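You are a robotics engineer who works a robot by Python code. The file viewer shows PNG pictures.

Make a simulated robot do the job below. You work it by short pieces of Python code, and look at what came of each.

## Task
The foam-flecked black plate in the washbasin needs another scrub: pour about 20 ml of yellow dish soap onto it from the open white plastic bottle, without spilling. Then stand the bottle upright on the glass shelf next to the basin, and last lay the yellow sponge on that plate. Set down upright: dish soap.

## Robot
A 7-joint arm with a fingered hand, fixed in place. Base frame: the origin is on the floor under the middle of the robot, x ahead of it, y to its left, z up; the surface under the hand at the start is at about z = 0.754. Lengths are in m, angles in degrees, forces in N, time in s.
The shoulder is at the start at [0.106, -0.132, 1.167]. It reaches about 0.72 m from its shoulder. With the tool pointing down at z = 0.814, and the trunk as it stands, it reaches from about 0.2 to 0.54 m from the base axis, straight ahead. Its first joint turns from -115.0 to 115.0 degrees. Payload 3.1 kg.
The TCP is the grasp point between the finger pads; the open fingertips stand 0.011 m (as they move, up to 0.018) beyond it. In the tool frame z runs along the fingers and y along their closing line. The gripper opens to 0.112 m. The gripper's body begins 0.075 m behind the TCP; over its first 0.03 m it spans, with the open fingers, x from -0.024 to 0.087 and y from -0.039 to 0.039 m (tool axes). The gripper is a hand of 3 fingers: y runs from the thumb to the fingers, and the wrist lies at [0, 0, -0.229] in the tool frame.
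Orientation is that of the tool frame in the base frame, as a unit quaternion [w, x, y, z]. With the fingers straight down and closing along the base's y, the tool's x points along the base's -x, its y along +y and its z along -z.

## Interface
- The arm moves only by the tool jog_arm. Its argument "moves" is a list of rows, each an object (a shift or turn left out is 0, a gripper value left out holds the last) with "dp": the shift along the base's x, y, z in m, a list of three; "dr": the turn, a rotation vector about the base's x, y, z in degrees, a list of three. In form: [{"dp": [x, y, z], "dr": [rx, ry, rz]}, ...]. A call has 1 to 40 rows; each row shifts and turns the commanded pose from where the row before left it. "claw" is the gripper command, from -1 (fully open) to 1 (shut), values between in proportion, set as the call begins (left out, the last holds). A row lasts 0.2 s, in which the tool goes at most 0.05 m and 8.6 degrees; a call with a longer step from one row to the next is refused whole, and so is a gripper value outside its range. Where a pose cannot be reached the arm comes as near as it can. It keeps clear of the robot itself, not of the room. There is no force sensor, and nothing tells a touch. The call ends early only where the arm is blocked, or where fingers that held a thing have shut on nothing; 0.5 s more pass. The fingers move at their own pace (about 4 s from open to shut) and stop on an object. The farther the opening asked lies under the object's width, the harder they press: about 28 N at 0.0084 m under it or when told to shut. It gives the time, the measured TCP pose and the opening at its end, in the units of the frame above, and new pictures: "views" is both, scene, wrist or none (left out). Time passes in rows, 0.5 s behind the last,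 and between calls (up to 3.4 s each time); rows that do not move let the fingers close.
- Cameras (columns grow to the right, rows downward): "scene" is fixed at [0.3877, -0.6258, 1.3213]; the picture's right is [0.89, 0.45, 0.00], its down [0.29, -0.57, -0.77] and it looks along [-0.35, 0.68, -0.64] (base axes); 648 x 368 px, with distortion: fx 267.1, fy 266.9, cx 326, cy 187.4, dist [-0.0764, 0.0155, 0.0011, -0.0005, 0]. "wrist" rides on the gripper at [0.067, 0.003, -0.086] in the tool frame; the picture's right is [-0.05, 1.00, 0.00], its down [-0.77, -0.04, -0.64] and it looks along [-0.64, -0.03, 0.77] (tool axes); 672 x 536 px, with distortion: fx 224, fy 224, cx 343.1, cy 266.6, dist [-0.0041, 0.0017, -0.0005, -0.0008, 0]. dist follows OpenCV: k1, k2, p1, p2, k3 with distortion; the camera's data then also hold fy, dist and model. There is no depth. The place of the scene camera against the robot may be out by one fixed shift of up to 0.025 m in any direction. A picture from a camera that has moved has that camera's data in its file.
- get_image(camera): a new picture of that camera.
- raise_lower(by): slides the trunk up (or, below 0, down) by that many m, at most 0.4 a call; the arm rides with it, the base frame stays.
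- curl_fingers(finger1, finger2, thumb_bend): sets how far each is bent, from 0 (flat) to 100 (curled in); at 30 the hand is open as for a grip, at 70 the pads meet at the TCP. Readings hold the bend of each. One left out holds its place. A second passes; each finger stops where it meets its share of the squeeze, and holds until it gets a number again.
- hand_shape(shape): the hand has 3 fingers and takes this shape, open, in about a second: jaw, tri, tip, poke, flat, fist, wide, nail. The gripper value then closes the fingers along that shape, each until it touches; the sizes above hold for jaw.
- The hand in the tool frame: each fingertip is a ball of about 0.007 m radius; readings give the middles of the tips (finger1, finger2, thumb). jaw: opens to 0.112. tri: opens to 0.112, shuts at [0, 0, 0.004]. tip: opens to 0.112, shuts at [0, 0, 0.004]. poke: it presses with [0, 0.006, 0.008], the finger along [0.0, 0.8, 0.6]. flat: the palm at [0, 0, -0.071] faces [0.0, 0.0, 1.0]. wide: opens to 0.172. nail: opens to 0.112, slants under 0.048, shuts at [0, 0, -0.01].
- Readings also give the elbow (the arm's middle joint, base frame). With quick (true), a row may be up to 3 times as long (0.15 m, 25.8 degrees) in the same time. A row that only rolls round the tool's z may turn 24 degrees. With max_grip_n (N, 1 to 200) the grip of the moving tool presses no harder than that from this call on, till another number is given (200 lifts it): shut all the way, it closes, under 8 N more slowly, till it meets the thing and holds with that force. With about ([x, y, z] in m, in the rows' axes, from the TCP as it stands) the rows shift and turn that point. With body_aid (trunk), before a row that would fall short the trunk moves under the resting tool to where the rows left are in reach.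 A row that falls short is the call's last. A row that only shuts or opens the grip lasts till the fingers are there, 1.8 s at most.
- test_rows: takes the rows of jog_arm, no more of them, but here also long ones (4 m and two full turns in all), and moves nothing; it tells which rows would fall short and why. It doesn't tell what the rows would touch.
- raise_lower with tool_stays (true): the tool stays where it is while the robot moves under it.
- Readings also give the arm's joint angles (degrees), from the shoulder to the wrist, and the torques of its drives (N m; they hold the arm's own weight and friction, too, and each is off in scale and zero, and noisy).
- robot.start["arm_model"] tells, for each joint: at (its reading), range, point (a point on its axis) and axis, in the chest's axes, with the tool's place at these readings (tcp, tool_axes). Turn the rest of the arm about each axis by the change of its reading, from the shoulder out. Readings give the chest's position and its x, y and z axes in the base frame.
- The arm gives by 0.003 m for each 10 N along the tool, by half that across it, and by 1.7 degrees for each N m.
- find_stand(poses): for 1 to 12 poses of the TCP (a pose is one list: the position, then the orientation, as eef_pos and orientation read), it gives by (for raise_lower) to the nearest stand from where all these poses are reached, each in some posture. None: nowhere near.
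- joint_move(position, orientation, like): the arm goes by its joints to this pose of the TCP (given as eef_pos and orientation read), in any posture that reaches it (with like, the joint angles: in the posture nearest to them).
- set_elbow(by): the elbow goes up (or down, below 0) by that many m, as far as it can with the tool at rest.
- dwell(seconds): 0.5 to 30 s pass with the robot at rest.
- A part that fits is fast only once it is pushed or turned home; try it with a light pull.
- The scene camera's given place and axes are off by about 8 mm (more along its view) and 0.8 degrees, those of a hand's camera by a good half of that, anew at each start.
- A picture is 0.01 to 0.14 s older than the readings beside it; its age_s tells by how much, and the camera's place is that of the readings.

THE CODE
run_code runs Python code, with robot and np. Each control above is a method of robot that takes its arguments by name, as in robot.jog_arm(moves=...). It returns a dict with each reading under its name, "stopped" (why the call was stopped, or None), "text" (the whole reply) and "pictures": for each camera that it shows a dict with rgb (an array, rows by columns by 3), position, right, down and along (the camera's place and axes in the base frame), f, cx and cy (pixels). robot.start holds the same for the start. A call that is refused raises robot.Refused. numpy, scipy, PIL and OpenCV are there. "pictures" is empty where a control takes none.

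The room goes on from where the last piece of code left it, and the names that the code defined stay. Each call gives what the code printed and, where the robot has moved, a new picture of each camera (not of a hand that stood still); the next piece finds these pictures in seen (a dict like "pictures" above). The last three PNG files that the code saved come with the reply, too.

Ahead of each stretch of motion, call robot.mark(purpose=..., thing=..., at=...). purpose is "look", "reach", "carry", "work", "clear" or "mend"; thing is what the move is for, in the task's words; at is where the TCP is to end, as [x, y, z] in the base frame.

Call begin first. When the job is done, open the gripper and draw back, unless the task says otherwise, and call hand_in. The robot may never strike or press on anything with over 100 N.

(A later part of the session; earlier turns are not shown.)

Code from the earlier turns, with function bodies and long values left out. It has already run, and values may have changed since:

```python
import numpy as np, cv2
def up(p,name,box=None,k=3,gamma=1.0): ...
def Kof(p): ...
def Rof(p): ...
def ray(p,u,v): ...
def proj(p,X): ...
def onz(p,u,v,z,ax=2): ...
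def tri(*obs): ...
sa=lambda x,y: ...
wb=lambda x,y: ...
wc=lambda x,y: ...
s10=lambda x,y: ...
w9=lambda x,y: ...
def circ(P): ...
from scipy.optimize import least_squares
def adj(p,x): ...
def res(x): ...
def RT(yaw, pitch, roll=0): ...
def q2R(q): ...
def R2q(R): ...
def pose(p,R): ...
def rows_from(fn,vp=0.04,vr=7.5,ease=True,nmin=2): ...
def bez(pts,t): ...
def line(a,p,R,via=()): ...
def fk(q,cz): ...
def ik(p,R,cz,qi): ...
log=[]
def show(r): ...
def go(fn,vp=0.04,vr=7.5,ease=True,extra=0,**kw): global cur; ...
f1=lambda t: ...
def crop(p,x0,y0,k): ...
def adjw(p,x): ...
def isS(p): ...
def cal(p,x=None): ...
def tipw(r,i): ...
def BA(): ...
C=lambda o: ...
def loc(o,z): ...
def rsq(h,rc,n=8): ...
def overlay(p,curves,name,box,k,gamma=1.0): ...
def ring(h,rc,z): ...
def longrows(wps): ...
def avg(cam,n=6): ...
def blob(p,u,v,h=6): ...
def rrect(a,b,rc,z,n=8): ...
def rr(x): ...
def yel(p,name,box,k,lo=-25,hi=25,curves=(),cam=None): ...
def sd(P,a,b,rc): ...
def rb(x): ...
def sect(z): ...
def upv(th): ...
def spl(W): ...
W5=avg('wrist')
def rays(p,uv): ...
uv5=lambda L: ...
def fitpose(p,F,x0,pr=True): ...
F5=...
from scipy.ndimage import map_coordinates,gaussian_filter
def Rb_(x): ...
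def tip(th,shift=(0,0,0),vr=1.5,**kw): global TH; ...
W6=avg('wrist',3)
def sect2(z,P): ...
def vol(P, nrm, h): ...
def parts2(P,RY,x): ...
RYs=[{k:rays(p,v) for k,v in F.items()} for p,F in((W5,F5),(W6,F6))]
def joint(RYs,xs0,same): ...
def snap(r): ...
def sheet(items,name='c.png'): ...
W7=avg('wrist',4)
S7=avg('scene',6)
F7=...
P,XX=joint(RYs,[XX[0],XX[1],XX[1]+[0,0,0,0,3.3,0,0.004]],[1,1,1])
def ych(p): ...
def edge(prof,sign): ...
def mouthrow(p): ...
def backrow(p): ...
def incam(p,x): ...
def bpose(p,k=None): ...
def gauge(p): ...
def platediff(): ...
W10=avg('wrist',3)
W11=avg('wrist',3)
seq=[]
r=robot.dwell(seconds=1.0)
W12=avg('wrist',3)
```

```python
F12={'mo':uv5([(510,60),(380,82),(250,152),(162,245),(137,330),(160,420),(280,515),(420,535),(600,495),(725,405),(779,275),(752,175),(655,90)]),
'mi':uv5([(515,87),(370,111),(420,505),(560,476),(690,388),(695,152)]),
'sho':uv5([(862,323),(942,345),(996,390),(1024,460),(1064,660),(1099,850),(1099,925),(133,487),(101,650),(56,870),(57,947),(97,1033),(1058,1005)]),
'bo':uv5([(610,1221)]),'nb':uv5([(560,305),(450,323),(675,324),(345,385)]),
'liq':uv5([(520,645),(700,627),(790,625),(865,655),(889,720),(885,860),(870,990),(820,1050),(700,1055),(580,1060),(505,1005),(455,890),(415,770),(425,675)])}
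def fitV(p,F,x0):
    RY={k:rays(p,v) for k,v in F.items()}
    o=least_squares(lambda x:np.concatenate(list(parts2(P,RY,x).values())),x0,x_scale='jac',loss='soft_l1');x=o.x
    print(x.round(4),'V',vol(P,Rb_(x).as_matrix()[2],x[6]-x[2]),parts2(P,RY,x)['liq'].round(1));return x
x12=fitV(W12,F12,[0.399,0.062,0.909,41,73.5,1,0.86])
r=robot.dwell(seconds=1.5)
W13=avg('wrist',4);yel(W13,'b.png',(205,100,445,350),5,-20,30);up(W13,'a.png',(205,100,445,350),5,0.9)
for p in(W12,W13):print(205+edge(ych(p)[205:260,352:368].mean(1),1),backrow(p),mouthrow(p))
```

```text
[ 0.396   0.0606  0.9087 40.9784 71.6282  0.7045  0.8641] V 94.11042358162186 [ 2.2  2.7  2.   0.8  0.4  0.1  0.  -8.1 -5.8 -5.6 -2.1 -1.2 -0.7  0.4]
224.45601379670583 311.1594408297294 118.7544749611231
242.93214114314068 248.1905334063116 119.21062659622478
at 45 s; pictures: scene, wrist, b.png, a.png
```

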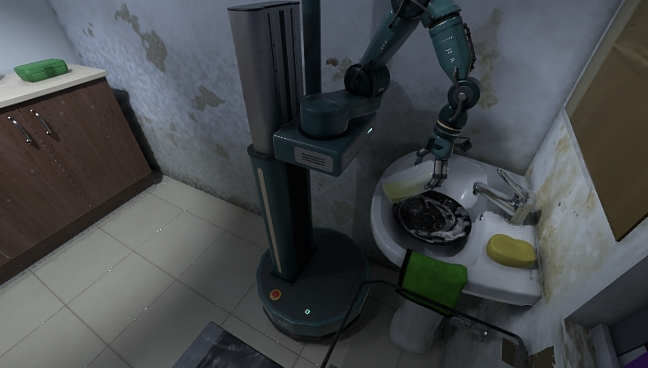

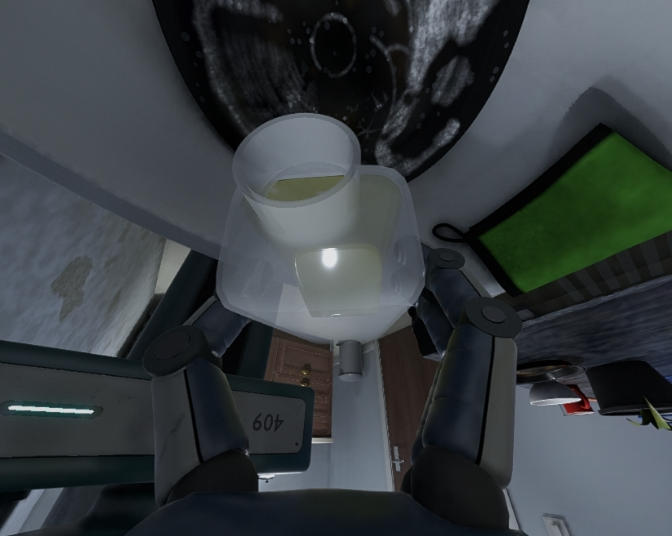

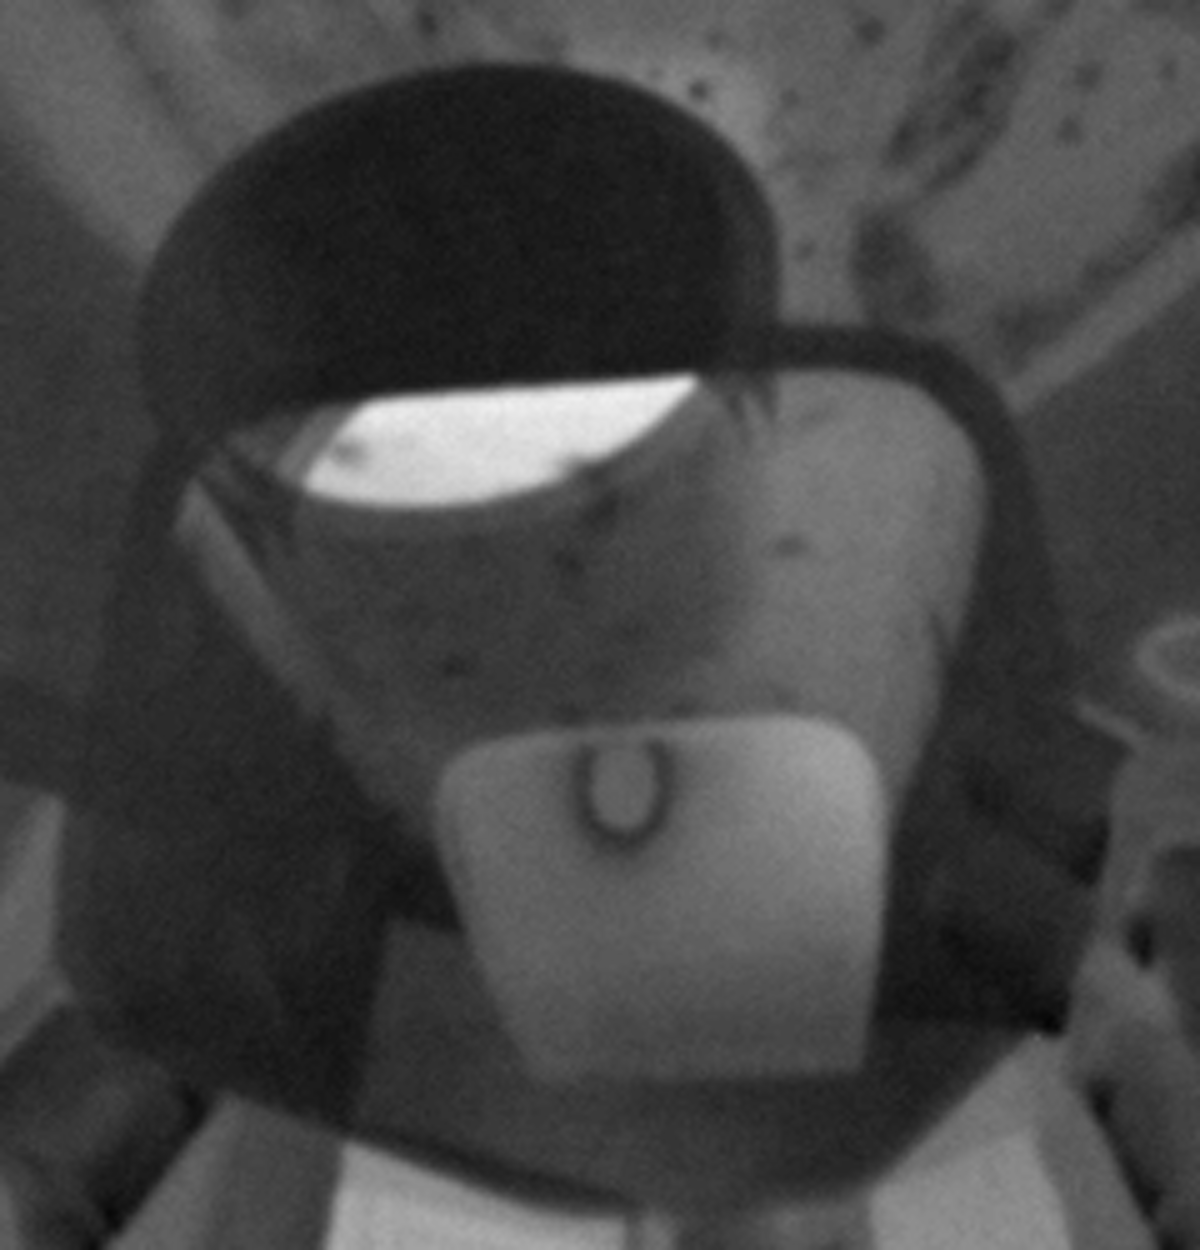

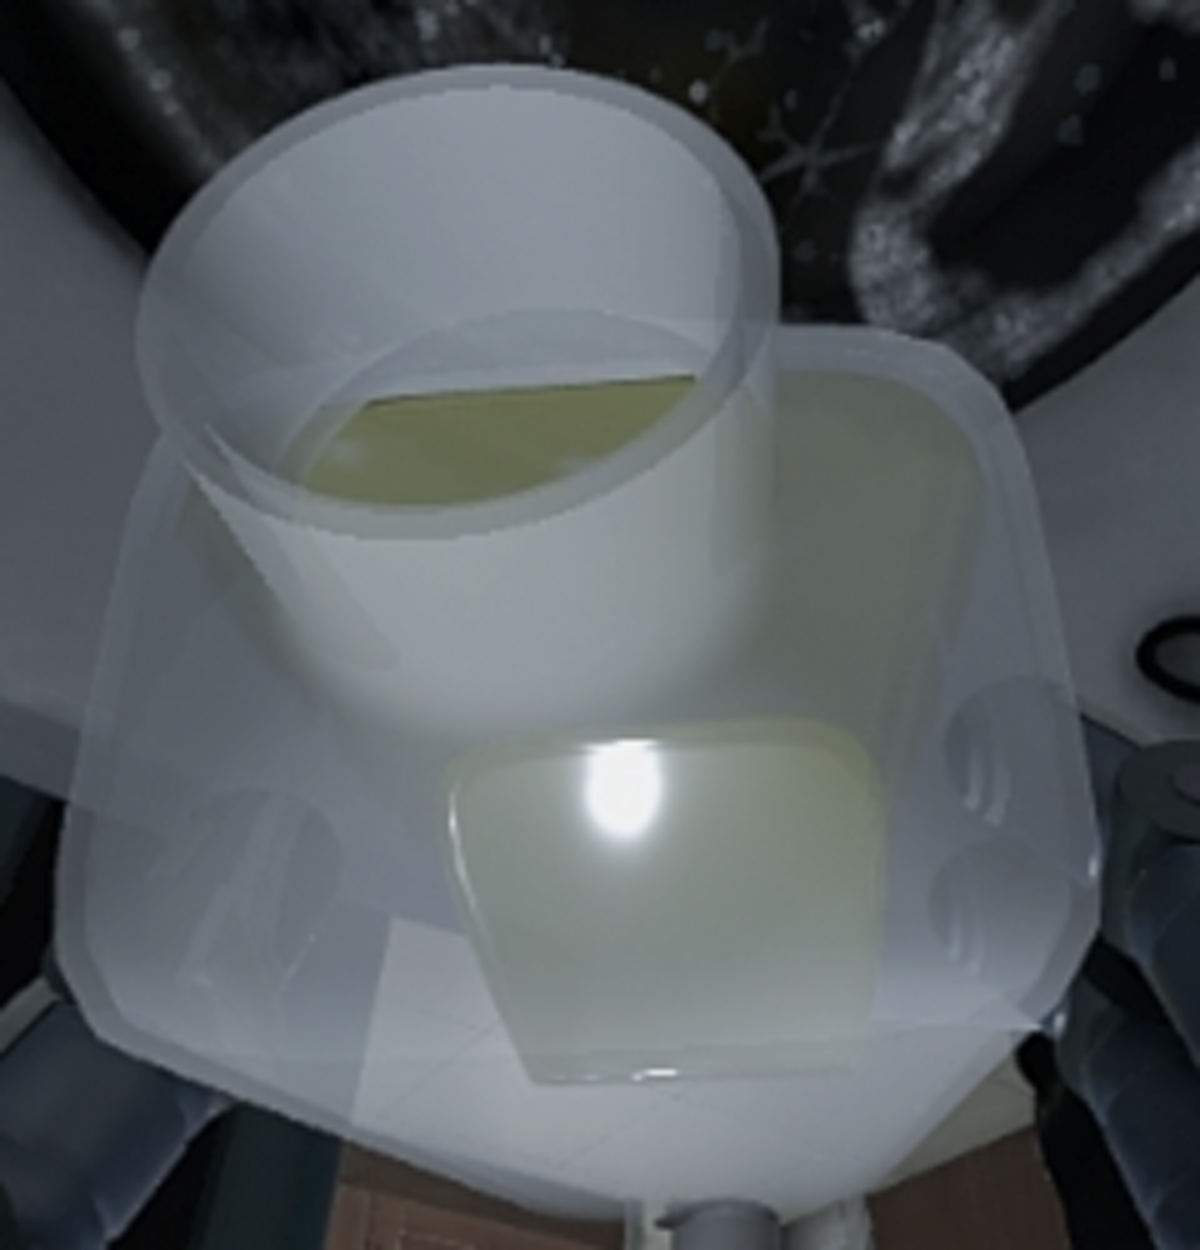

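```python
r=robot.dwell(seconds=2.0)
W14=avg('wrist',5);yel(W14,'b.png',(205,100,445,350),5,-20,30)
def frontrow(p): return 205+edge(ych(p)[205:295,352:368].mean(1),1)
def hl(p):
    g=p['rgb'][180:310,300:360].min(2)>215;yy,xx=np.nonzero(g);return (xx.mean()+300,yy.mean()+180) if len(xx) else None
for p in(W5,W6,W13,W14):
    h=hl(p);print(frontrow(p),mouthrow(p),h,rays(p,[h])[1].round(4))
```

```text
220.8396226565487 120.1769326317148 (np.float64(328.9825327510917), np.float64(223.34061135371178)) [[-0.6329 -0.4201 -0.6504]]
210.34036666225498 118.02573083572938 (np.float64(325.67105263157896), np.float64(193.6657894736842)) [[-0.6273 -0.4086 -0.663 ]]
242.93214114314068 119.21062659622478 (np.float64(329.2217194570136), np.float64(256.8371040723982)) [[-0.6223 -0.4056 -0.6695]]
243.29093367441695 119.21616664418121 (np.float64(329.21794871794873), np.float64(257.6965811965812)) [[-0.6244 -0.4072 -0.6666]]
at 47 s; pictures: scene, wrist, b.png
```

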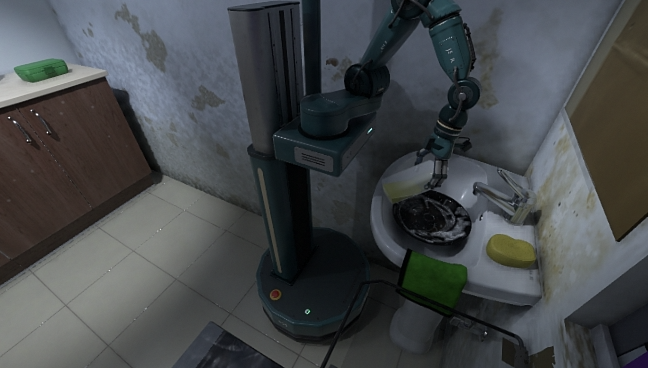

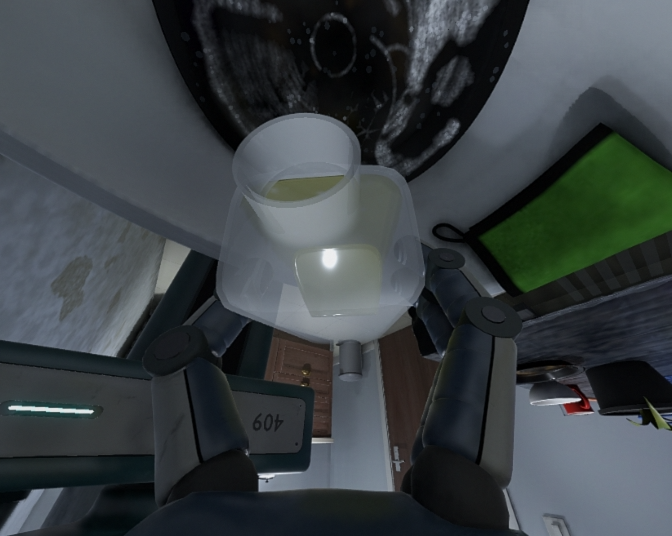

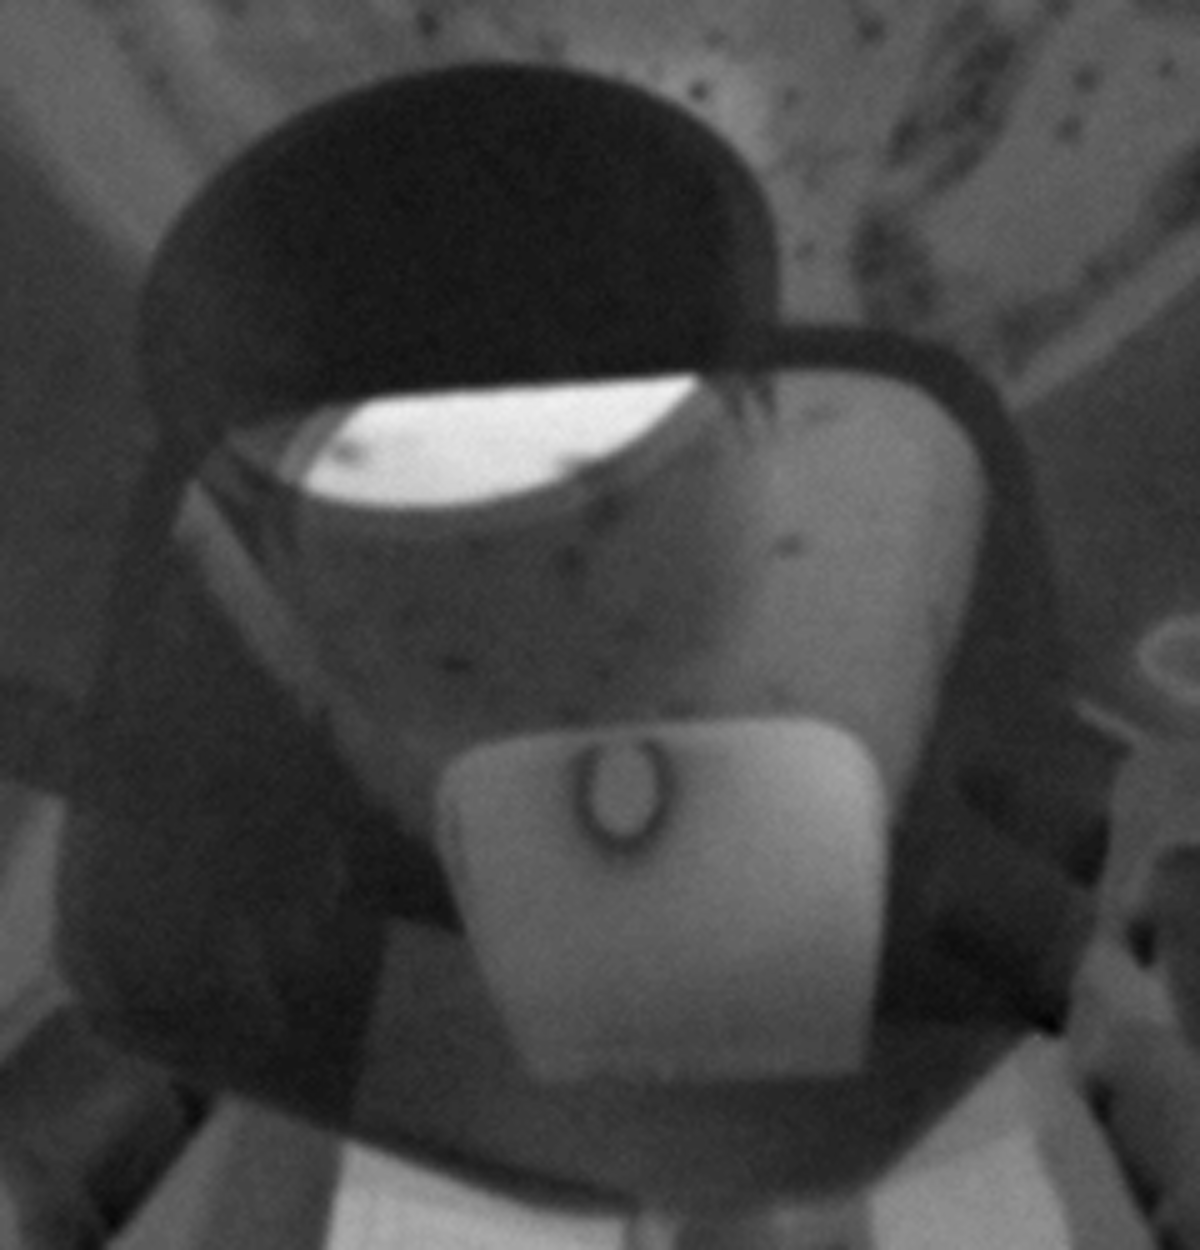

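```python
F14={'mo':uv5([(510,63),(380,85),(250,155),(162,248),(137,335),(160,425),(280,521),(420,541),(600,501),(725,410),(779,279),(752,178),(655,93)]),
'mi':uv5([(515,90),(370,114),(420,510),(560,481),(690,392),(695,155)]),
'sho':uv5([(862,324),(942,346),(996,391),(1024,460),(1064,660),(1099,850),(1099,926),(133,488),(101,650),(56,870),(57,948),(97,1034),(1058,1006)]),
'bo':uv5([(610,1217)]),'nb':uv5([(560,308),(450,326),(675,327),(345,388)]),
'liq':uv5([(540,735),(700,720),(790,716),(858,740),(885,810),(881,920),(868,1030),(820,1074),(700,1080),(580,1085),(515,1030),(475,930),(442,830),(452,762)])}
x14=fitV(W14,F14,[0.399,0.062,0.909,41,73.5,1,0.86])
_=fitV(W5,F5,XX[0])
P2,X2=joint(RYs+[{k:rays(W14,v) for k,v in F14.items()}],[*XX,x14],[1,1,1,1])
```

```text
[ 0.3963  0.0608  0.9099 41.33   73.1372  0.588   0.8634] V 66.47425498082474 [ 0.1  0.5  0.1 -0.9 -0.3 -0.2 -0.4  0.1  0.4  0.6 -0.9 -0.7  0.1 -0.4]
[ 0.3929  0.0608  0.882  41.0751 82.6736  0.8935  0.8543] V 69.9184230675754 [ 0.5  0.6  0.7  0.3 -0.8 -0.9 -0.1  0.1  0.1 -0.   0.8  0.8  0.4  0.9 -0.4  0.3 -0.7 -1.1]
283.8619704268923 359 {'cx': (0.6038, 0.0008), 'cy': (0.1722, 0.0006), 'yaw': (24.9491, 0.3269), 'zt': (0.9949, 0.0007), 'ro': (0.0129, 0.0001), 'ri': (0.0114, 0.0001), 'zs': (-0.0281, 0.0003), 'a': (0.0252, 0.0002), 'b': (0.0306, 0.0003), 'rc': (0.0102, 0.0002), 'zl': (-0.1436, 0.0013), 'zb': (-0.1675, 0.0014), 'zn': (-0.0131, 0.0001), 'zsi': (-0.0309, 0.0003), 'zni': (-0.0135, 0.0001), 't': (0.0009, 0.0002), 'm': (-0.0008, 0.0004), 'V': (65.8327, 3.0761)}
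[[ 0.393   0.0609  0.8822 41.0717 82.7259  0.9062  0.8542]
 [ 0.3993  0.0627  0.87   41.2984 89.588   0.8875  0.8535]
 [ 0.3993  0.0627  0.8716 41.1435 92.659   0.9845  0.8601]
 [ 0.3964  0.0608  0.91   41.3283 73.0752  0.5389  0.8633]] [0.0003 0.0001 0.0004 0.084  0.1058 0.2278 0.0007 0.0003 0.0001 0.0004 0.0999 0.1162 0.4865 0.0006 0.0003 0.0001 0.0004 0.1043 0.1188 0.4133 0.0005 0.0002
 0.0001 0.0004 0.0821 0.1122 0.3253 0.0009]
[ 0.6  0.7  0.8  0.4 -0.7 -0.7  0.1  0.3  0.2  0.   0.7  0.6  0.2  1.  -0.3  0.5 -0.5 -0.9]
[ 1.   0.4  0.2 -0.4 -1.2 -0.4  0.1 -0.  -1.2 -0.9  0.5  1.2  1.3 -1.4 -1.3 -1.5  0.3  0.6  1.3]
[ 0.2  0.1  0.3  0.2 -1.9  0.3  0.4  0.1 -1.9 -1.  -0.3  0.3  0.  -4.9 -4.8 -4.5 -0.4 -0.7 -0.6]
[-0.1  0.3 -0.  -0.9 -0.2 -0.1 -0.4 -0.   0.3  0.4 -0.8 -0.6  0.1 -0.4]
at 47 s; pictures: none, as the robot has not moved
```

```python
robot.mark(purpose='work',thing='pour dish soap onto the black plate',at=[0.352,0.016,0.868])
def stream(p):
    y=ych(p)[10:105,250:370];return int((gaussian_filter(y,1)>22).sum())
print(stream(W14),stream(W7))
seq=[]
r=tip(99.5,shift=(0,0,-0.047),vr=4);snap(r)
for i in range(3):
    if stream(seq[-1][2])>30 and i>0: break
    r=robot.dwell(seconds=0.5);snap(r)
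for i in seq:print(i[0],gauge(i[2]),mouthrow(i[2]),stream(i[2]))
sheet(seq)
up(seq[-1][2],'a.png',(205,0,445,350),4,0.8)
```

```text
0 0
{'stopped': None, 'clock': 48.6, 'eef_pos': [0.352, 0.0177, 0.869], 'gripper_width': 0.0574, 'joint angles': [-62.0, 66.3, 40.3, 108.3, -27.0, 60.2, 65.2], 'joint torques': [-0.8, 0.31, -8.34, -1.86, -0.18, 0.46, 0.0], 'chest position': [0.0009, 0.0023, 1.0772]}
err [-0.0001  0.0009  0.0008] [ 0.02 -0.21  0.05]
48.6 {'V': 102.6, 'tilt': 97.87, 'row': 293.5, 'zback': -0.1747, 'head': 12.2} 115.07910974376684 0
49.2 {'V': 86.9, 'tilt': 98.07, 'row': 289.1, 'zback': -0.1604, 'head': 10.8} 114.46391191677773 37
[(48.6, 99.5), (49.2, 99.5)]
at 49 s; pictures: scene, wrist, c.png, a.png
```

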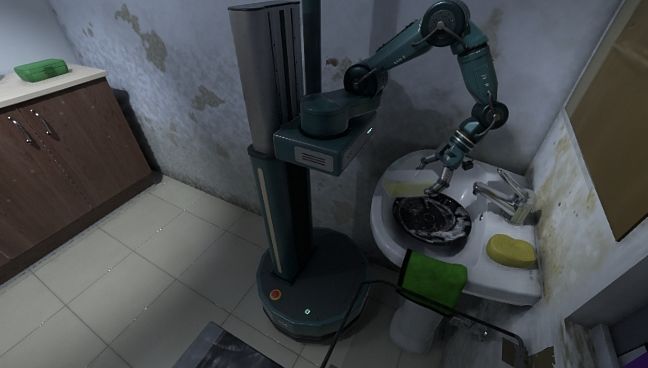

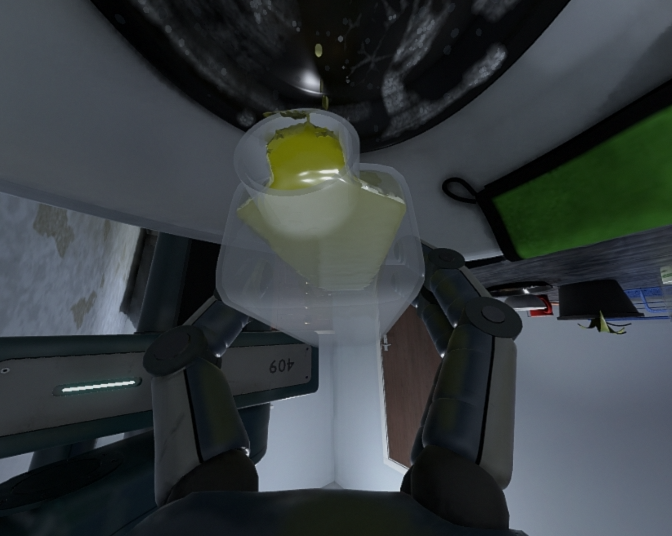

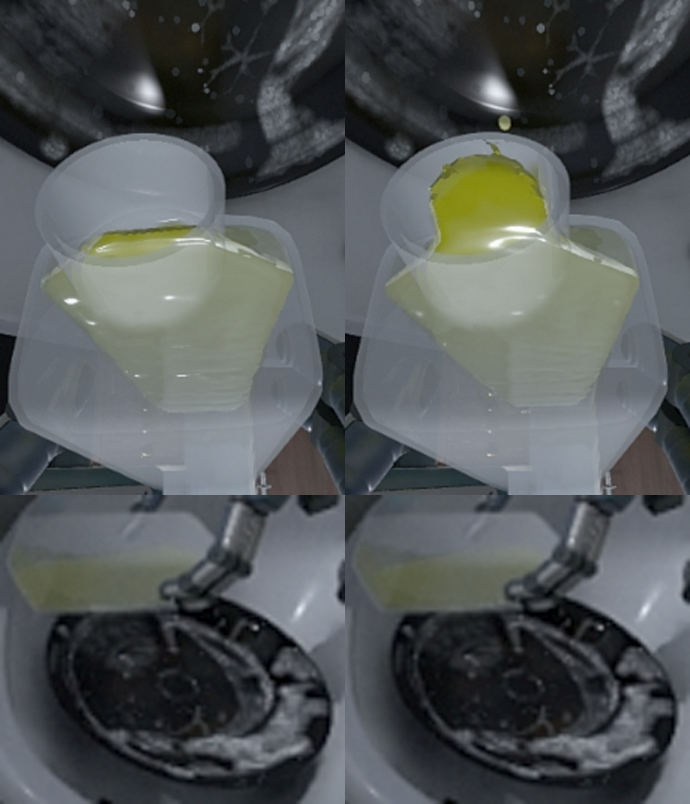

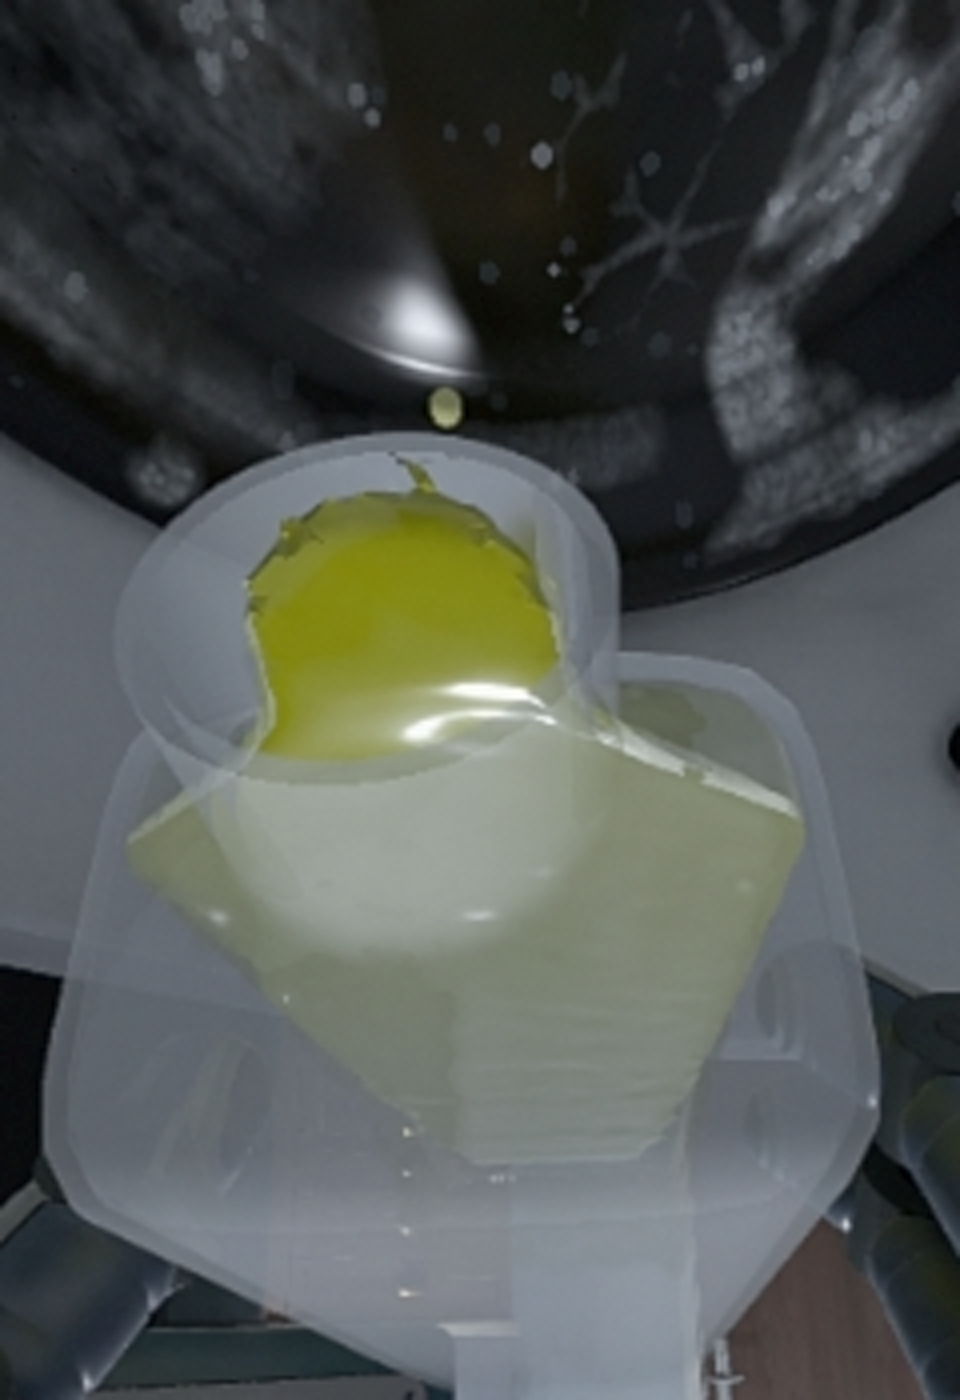

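```python
r=robot.dwell(seconds=0.5);snap(r)
for i in seq[-2:]:print(i[0],gauge(i[2]),mouthrow(i[2]),stream(i[2]))
sheet(seq[-3:])
up(seq[-1][2],'a.png',(205,0,445,350),4,0.8)
```

```text
49.2 {'V': 86.9, 'tilt': 98.07, 'row': 289.1, 'zback': -0.1604, 'head': 10.8} 114.46391191677773 37
51.9 {'V': 55.9, 'tilt': 98.16, 'row': 277.9, 'zback': -0.1329, 'head': 7.2} 113.73057809783266 0
[(48.6, 99.5), (49.2, 99.5), (51.9, 99.5)]
at 52 s; pictures: scene, wrist, c.png, a.png
```

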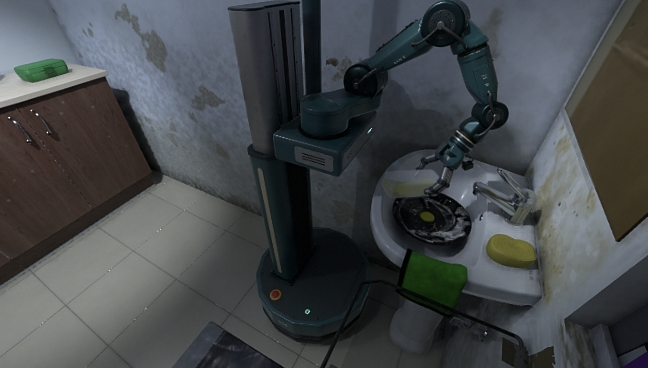

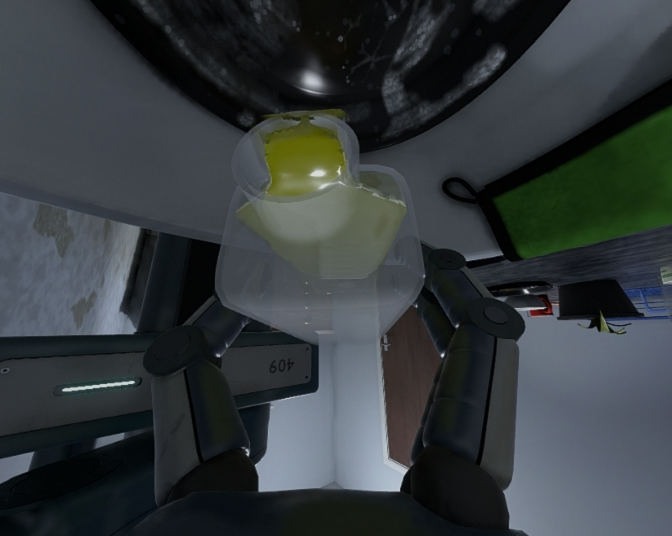

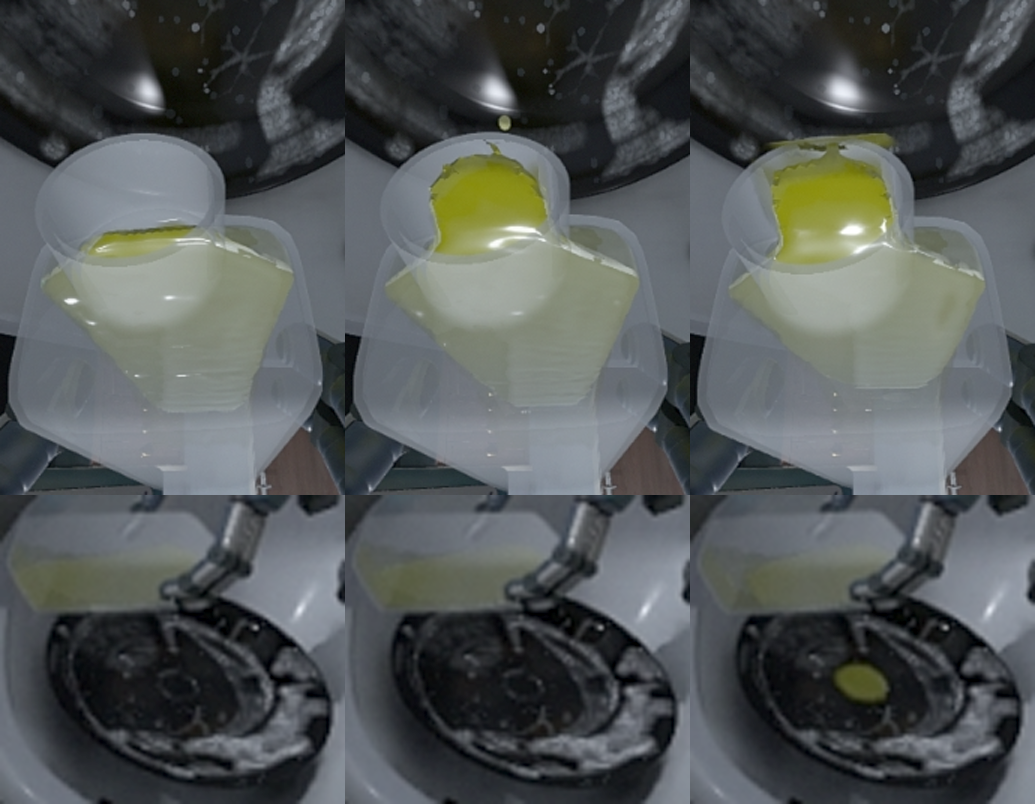

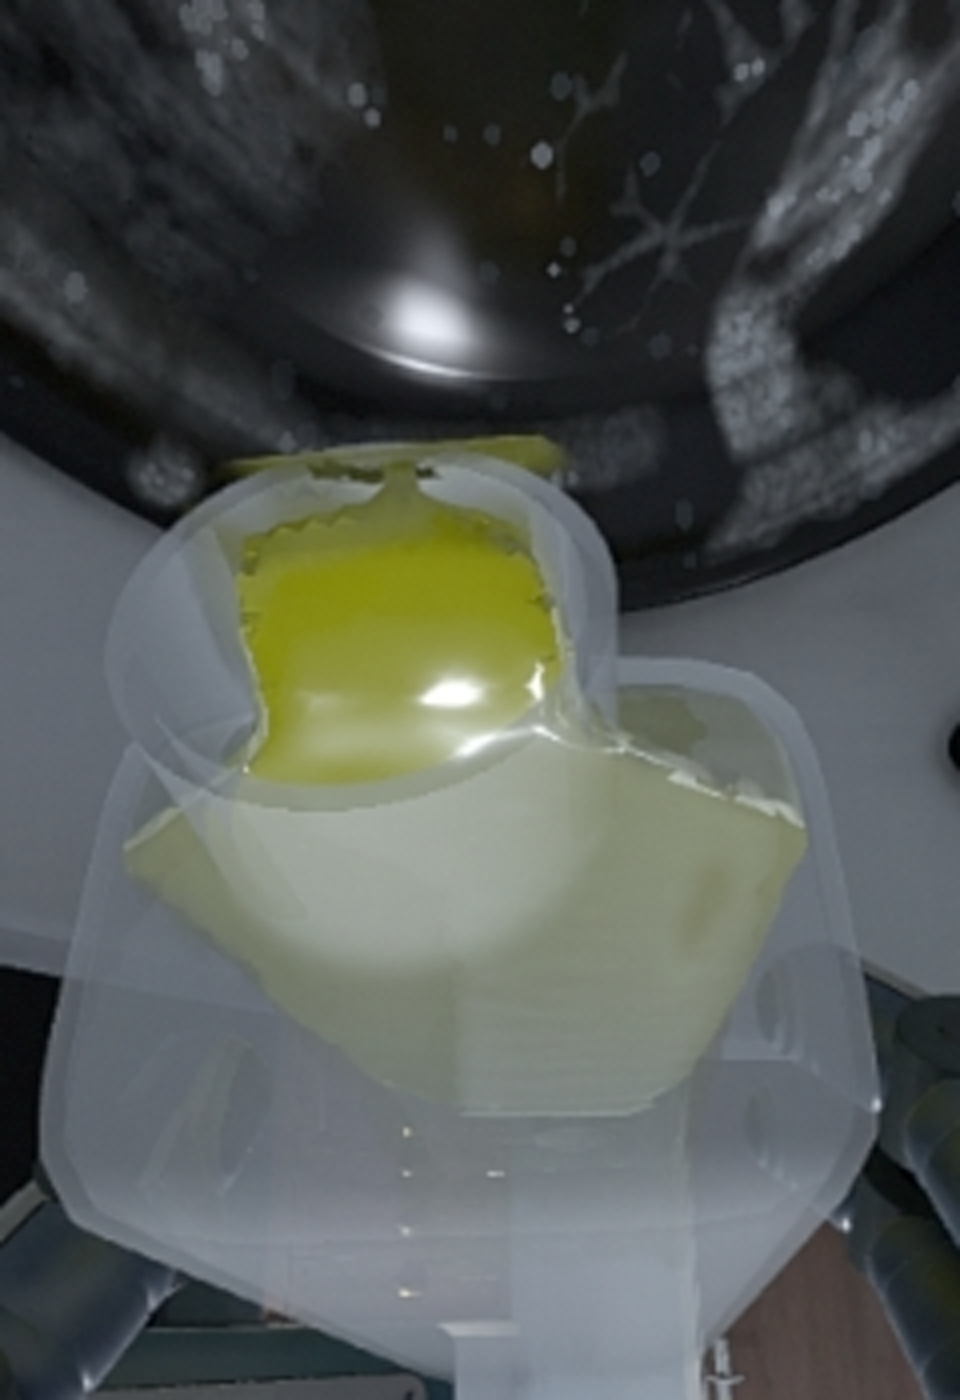

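```python
r=robot.dwell(seconds=0.5);snap(r)
def puddle(S,z=0.722):
    y=ych(S)-ych(S7);box=(405,203,462,238);yy,xx=np.mgrid[box[1]:box[3],box[0]:box[2]];yb=y[box[1]:box[3],box[0]:box[2]]
    m=gaussian_filter(yb,0.8)>0.3*gaussian_filter(yb,0.8).max();core=cv2.erode(m.astype(np.uint8),np.ones((5,5)))>0
    if not core.any(): return None
    w=np.clip(yb/np.median(yb[core]),0,1)*(cv2.dilate(m.astype(np.uint8),np.ones((3,3)))>0);w[core]=1
    c=np.array([(w*xx).sum(),(w*yy).sum()])/w.sum();Sc=cal(S);p0=onz(Sc,*c,z);a=np.linalg.norm(np.cross(onz(Sc,c[0]+1,c[1],z)-p0,onz(Sc,c[0],c[1]+1,z)-p0))
    return round(float(w.sum()*a*1e4),1),p0.round(3)[:2].tolist()
for i in seq[-2:]:print(i[0],gauge(i[2]),stream(i[2]),puddle(i[3]))
sheet(seq[-3:])
up(seq[-1][2],'a.png',(205,100,445,350),5,0.9)
up(seq[-1][3],'b.png',(380,165,480,250),10,0.7)
```

```text
51.9 {'V': 55.9, 'tilt': 98.16, 'row': 277.9, 'zback': -0.1329, 'head': 7.2} 0 (14.7, [0.39, 0.058])
52.4 {'V': 55.6, 'tilt': 98.16, 'row': 277.8, 'zback': -0.1326, 'head': 7.1} 0 (14.7, [0.39, 0.058])
[(49.2, 99.5), (51.9, 99.5), (52.4, 99.5)]
at 52 s; pictures: scene, wrist, c.png, a.png, b.png
```

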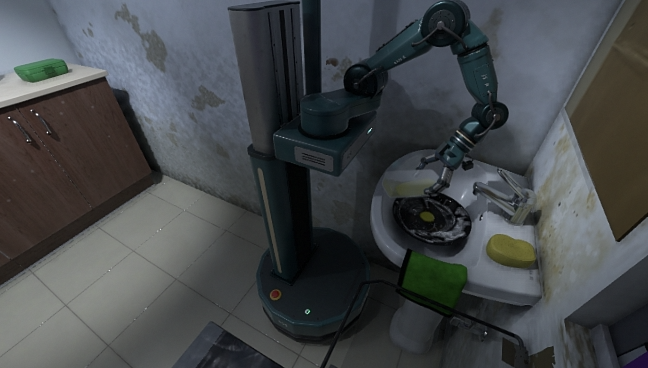

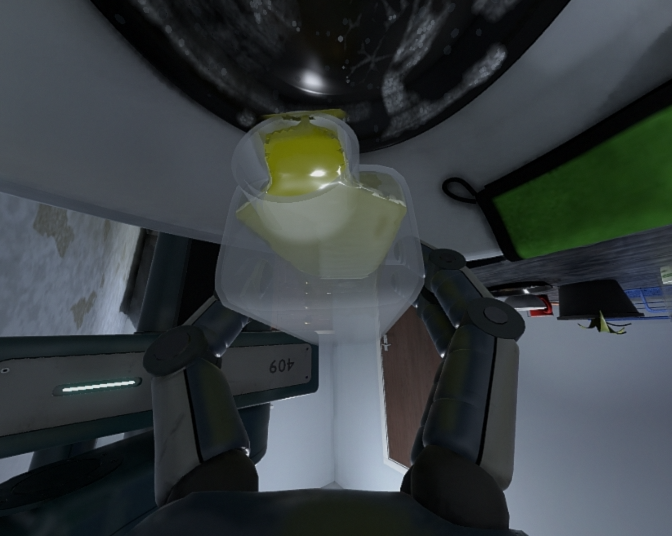

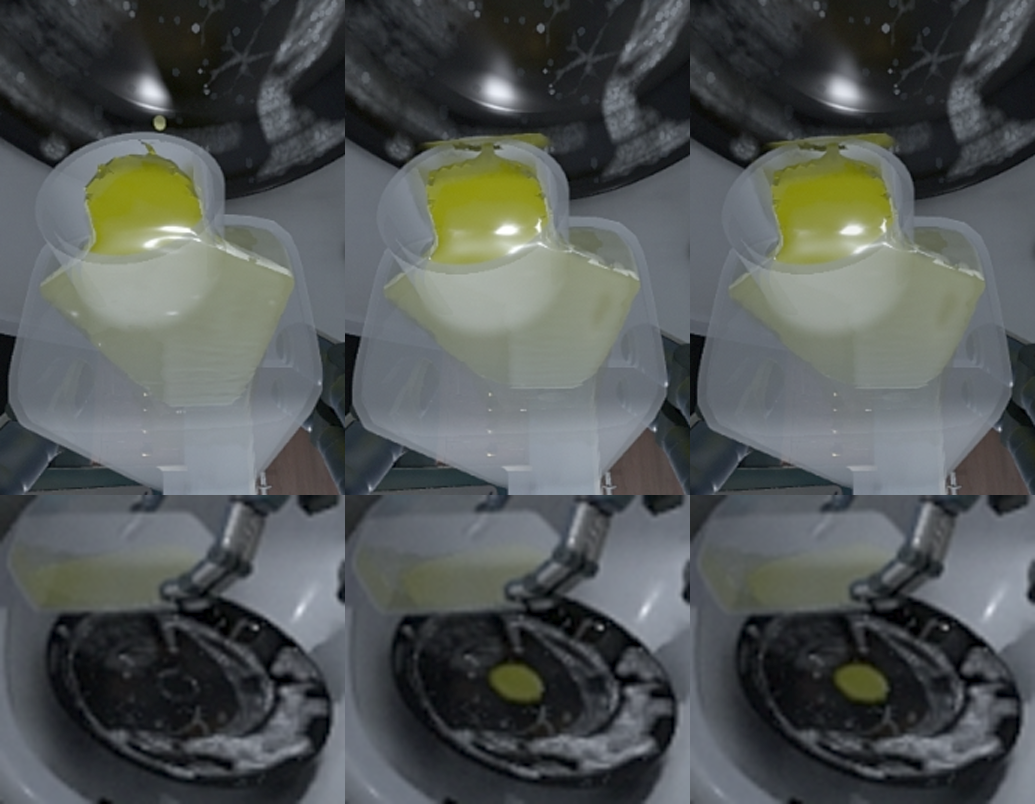

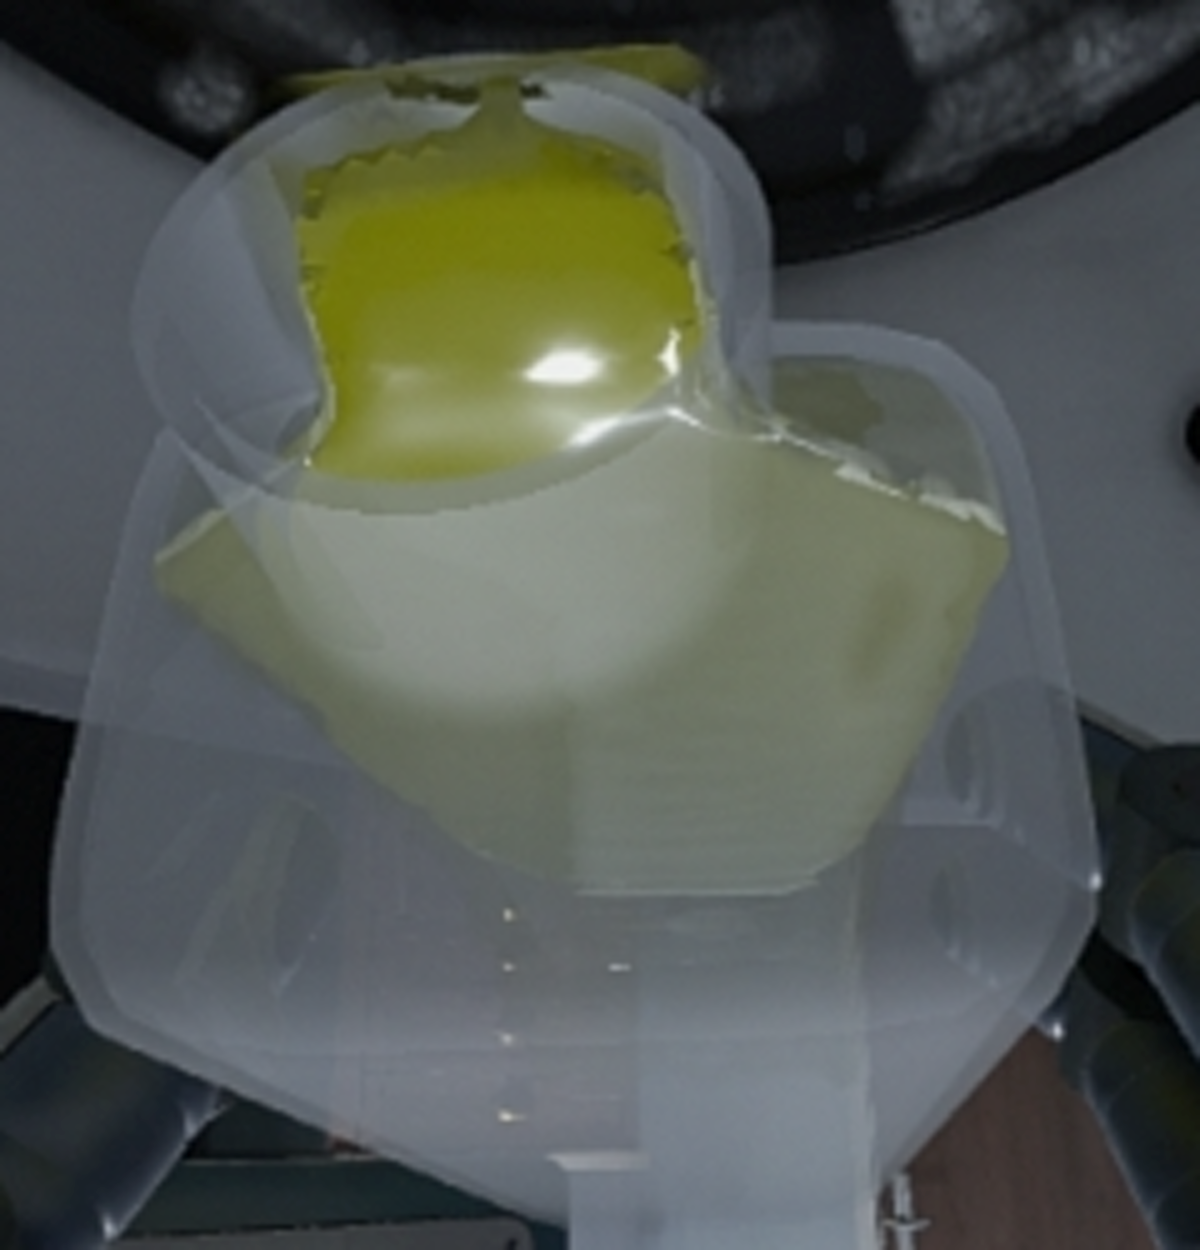

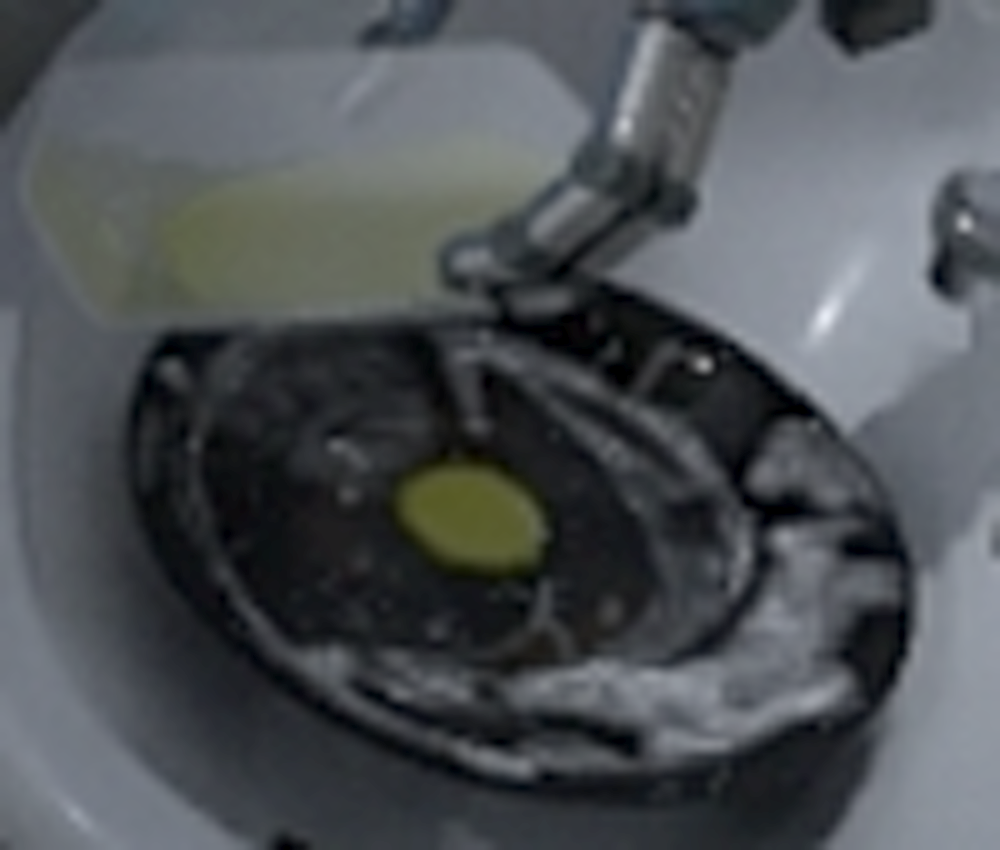

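```python
W15=avg('wrist',4);S15=avg('scene',6)
F15={'mo':uv5([(350,88),(240,152),(158,242),(130,325),(152,410),(270,497),(400,516),(580,478),(715,392),(773,265),(745,168),(650,88)]),
'mi':uv5([(400,484),(540,458),(660,390)]),
'sho':uv5([(858,321),(938,342),(992,386),(1020,455),(1061,660),(1097,850),(1096,915),(130,485),(97,650),(51,870),(52,937),(92,1024),(1055,995)]),
'liq':uv5([(1006,555),(975,620),(930,720),(885,810),(850,858),(790,890),(700,893),(600,895),(480,850),(380,780),(260,672),(165,590)])}
x15=fitV(W15,F15,[0.399,0.062,0.862,41,97,1,0.857])
Fp={k:v for k,v in F15.items() if k!='liq'}
def fitP(p,F,x0):
    RY={k:rays(p,v) for k,v in F.items() if k!='liq'}
    return least_squares(lambda x:np.concatenate(list(parts2(P,RY,x).values())),x0[:6],x_scale='jac',loss='soft_l1').x
print(fitP(W15,F15,x15).round(4),fitP(W7,F7,XX[2]).round(4),fitP(W14,F14,x14).round(4))
def wallhit(p,x,uv):
    o,d=rays(p,uv);M=Rb_(x).as_matrix();ob=(o-x[:3])@M;db=d@M;out=[]
    for dd in db:
        t=np.linspace(0.05,0.25,4000);X=ob+dd*t[:,None];ins=(np.maximum(sd(X,*sect2(X[:,2],P)),P['zb']-X[:,2])<0)&(X[:,2]<0)
        if not ins.any():out.append(None);continue
        Xh=X[np.nonzero(ins)[0][-1]];out.append((Xh.round(4).tolist(),round(float(vol(P,M[2],M[2]@Xh-P['m'])),1)))
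    return out
for q in wallhit(W15,x15,F15['liq']):print(q)
def corner(p,x,uv):
    o,d=rays(p,uv);M=Rb_(x).as_matrix();ob=(o-x[:3])@M;db=d@M;X=ob+db*((P['zsi']-ob[2])/db[:,2])[:,None];return X.round(4),vol(P,M[2],(X@M[2]).mean())
print(corner(W15,x15,uv5([(1008,540),(155,570)])),corner(W7,XX[2],uv5([(1002,488),(170,515)])),corner(W6,XX[1],uv5([(999,445),(175,478)])))
yel(W15,'b.png',(205,100,445,350),5,-20,30)
```

```text
[ 0.401   0.0637  0.8624 41.2057 97.6953  1.0782  0.8572] V 52.801031417756484 [ 1.7  0.8 -0.3 -1.  -1.3  0.   0.4  0.6 -2.4 -0.8  0.2  1.7]
[ 0.401   0.0637  0.8624 41.2191 97.632   1.5574] [ 0.3991  0.0626  0.8714 41.1002 92.4847  1.3199] [ 0.3963  0.0608  0.9099 41.3077 73.1138  0.6991]
([0.0086, -0.0298, -0.0329], 65.6)
([0.0109, -0.0298, -0.044], 59.0)
([0.0153, -0.0298, -0.0674], 50.0)
([0.0197, -0.0286, -0.0974], 47.9)
([0.0226, -0.0259, -0.1196], 48.5)
([0.0243, -0.0175, -0.1353], 52.9)
([0.0243, -0.0033, -0.1343], 53.9)
([0.0243, 0.0125, -0.1327], 54.4)
([0.0227, 0.0258, -0.1089], 45.1)
([0.0179, 0.0294, -0.0776], 49.2)
([0.0132, 0.0298, -0.0479], 53.9)
([0.0103, 0.0298, -0.0324], 60.2)
(array([[ 0.0084, -0.0296, -0.0311],
       [ 0.0111,  0.03  , -0.0311]]), np.float64(51.027019094350756)) (array([[ 0.0128, -0.0292, -0.0311],
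       [ 0.0155,  0.03  , -0.0311]]), np.float64(55.25135855281689)) (array([[ 0.0164, -0.0295, -0.0311],
       [ 0.019 ,  0.0301, -0.0311]]), np.float64(54.168385271456685))
at 52 s; pictures: b.png
```

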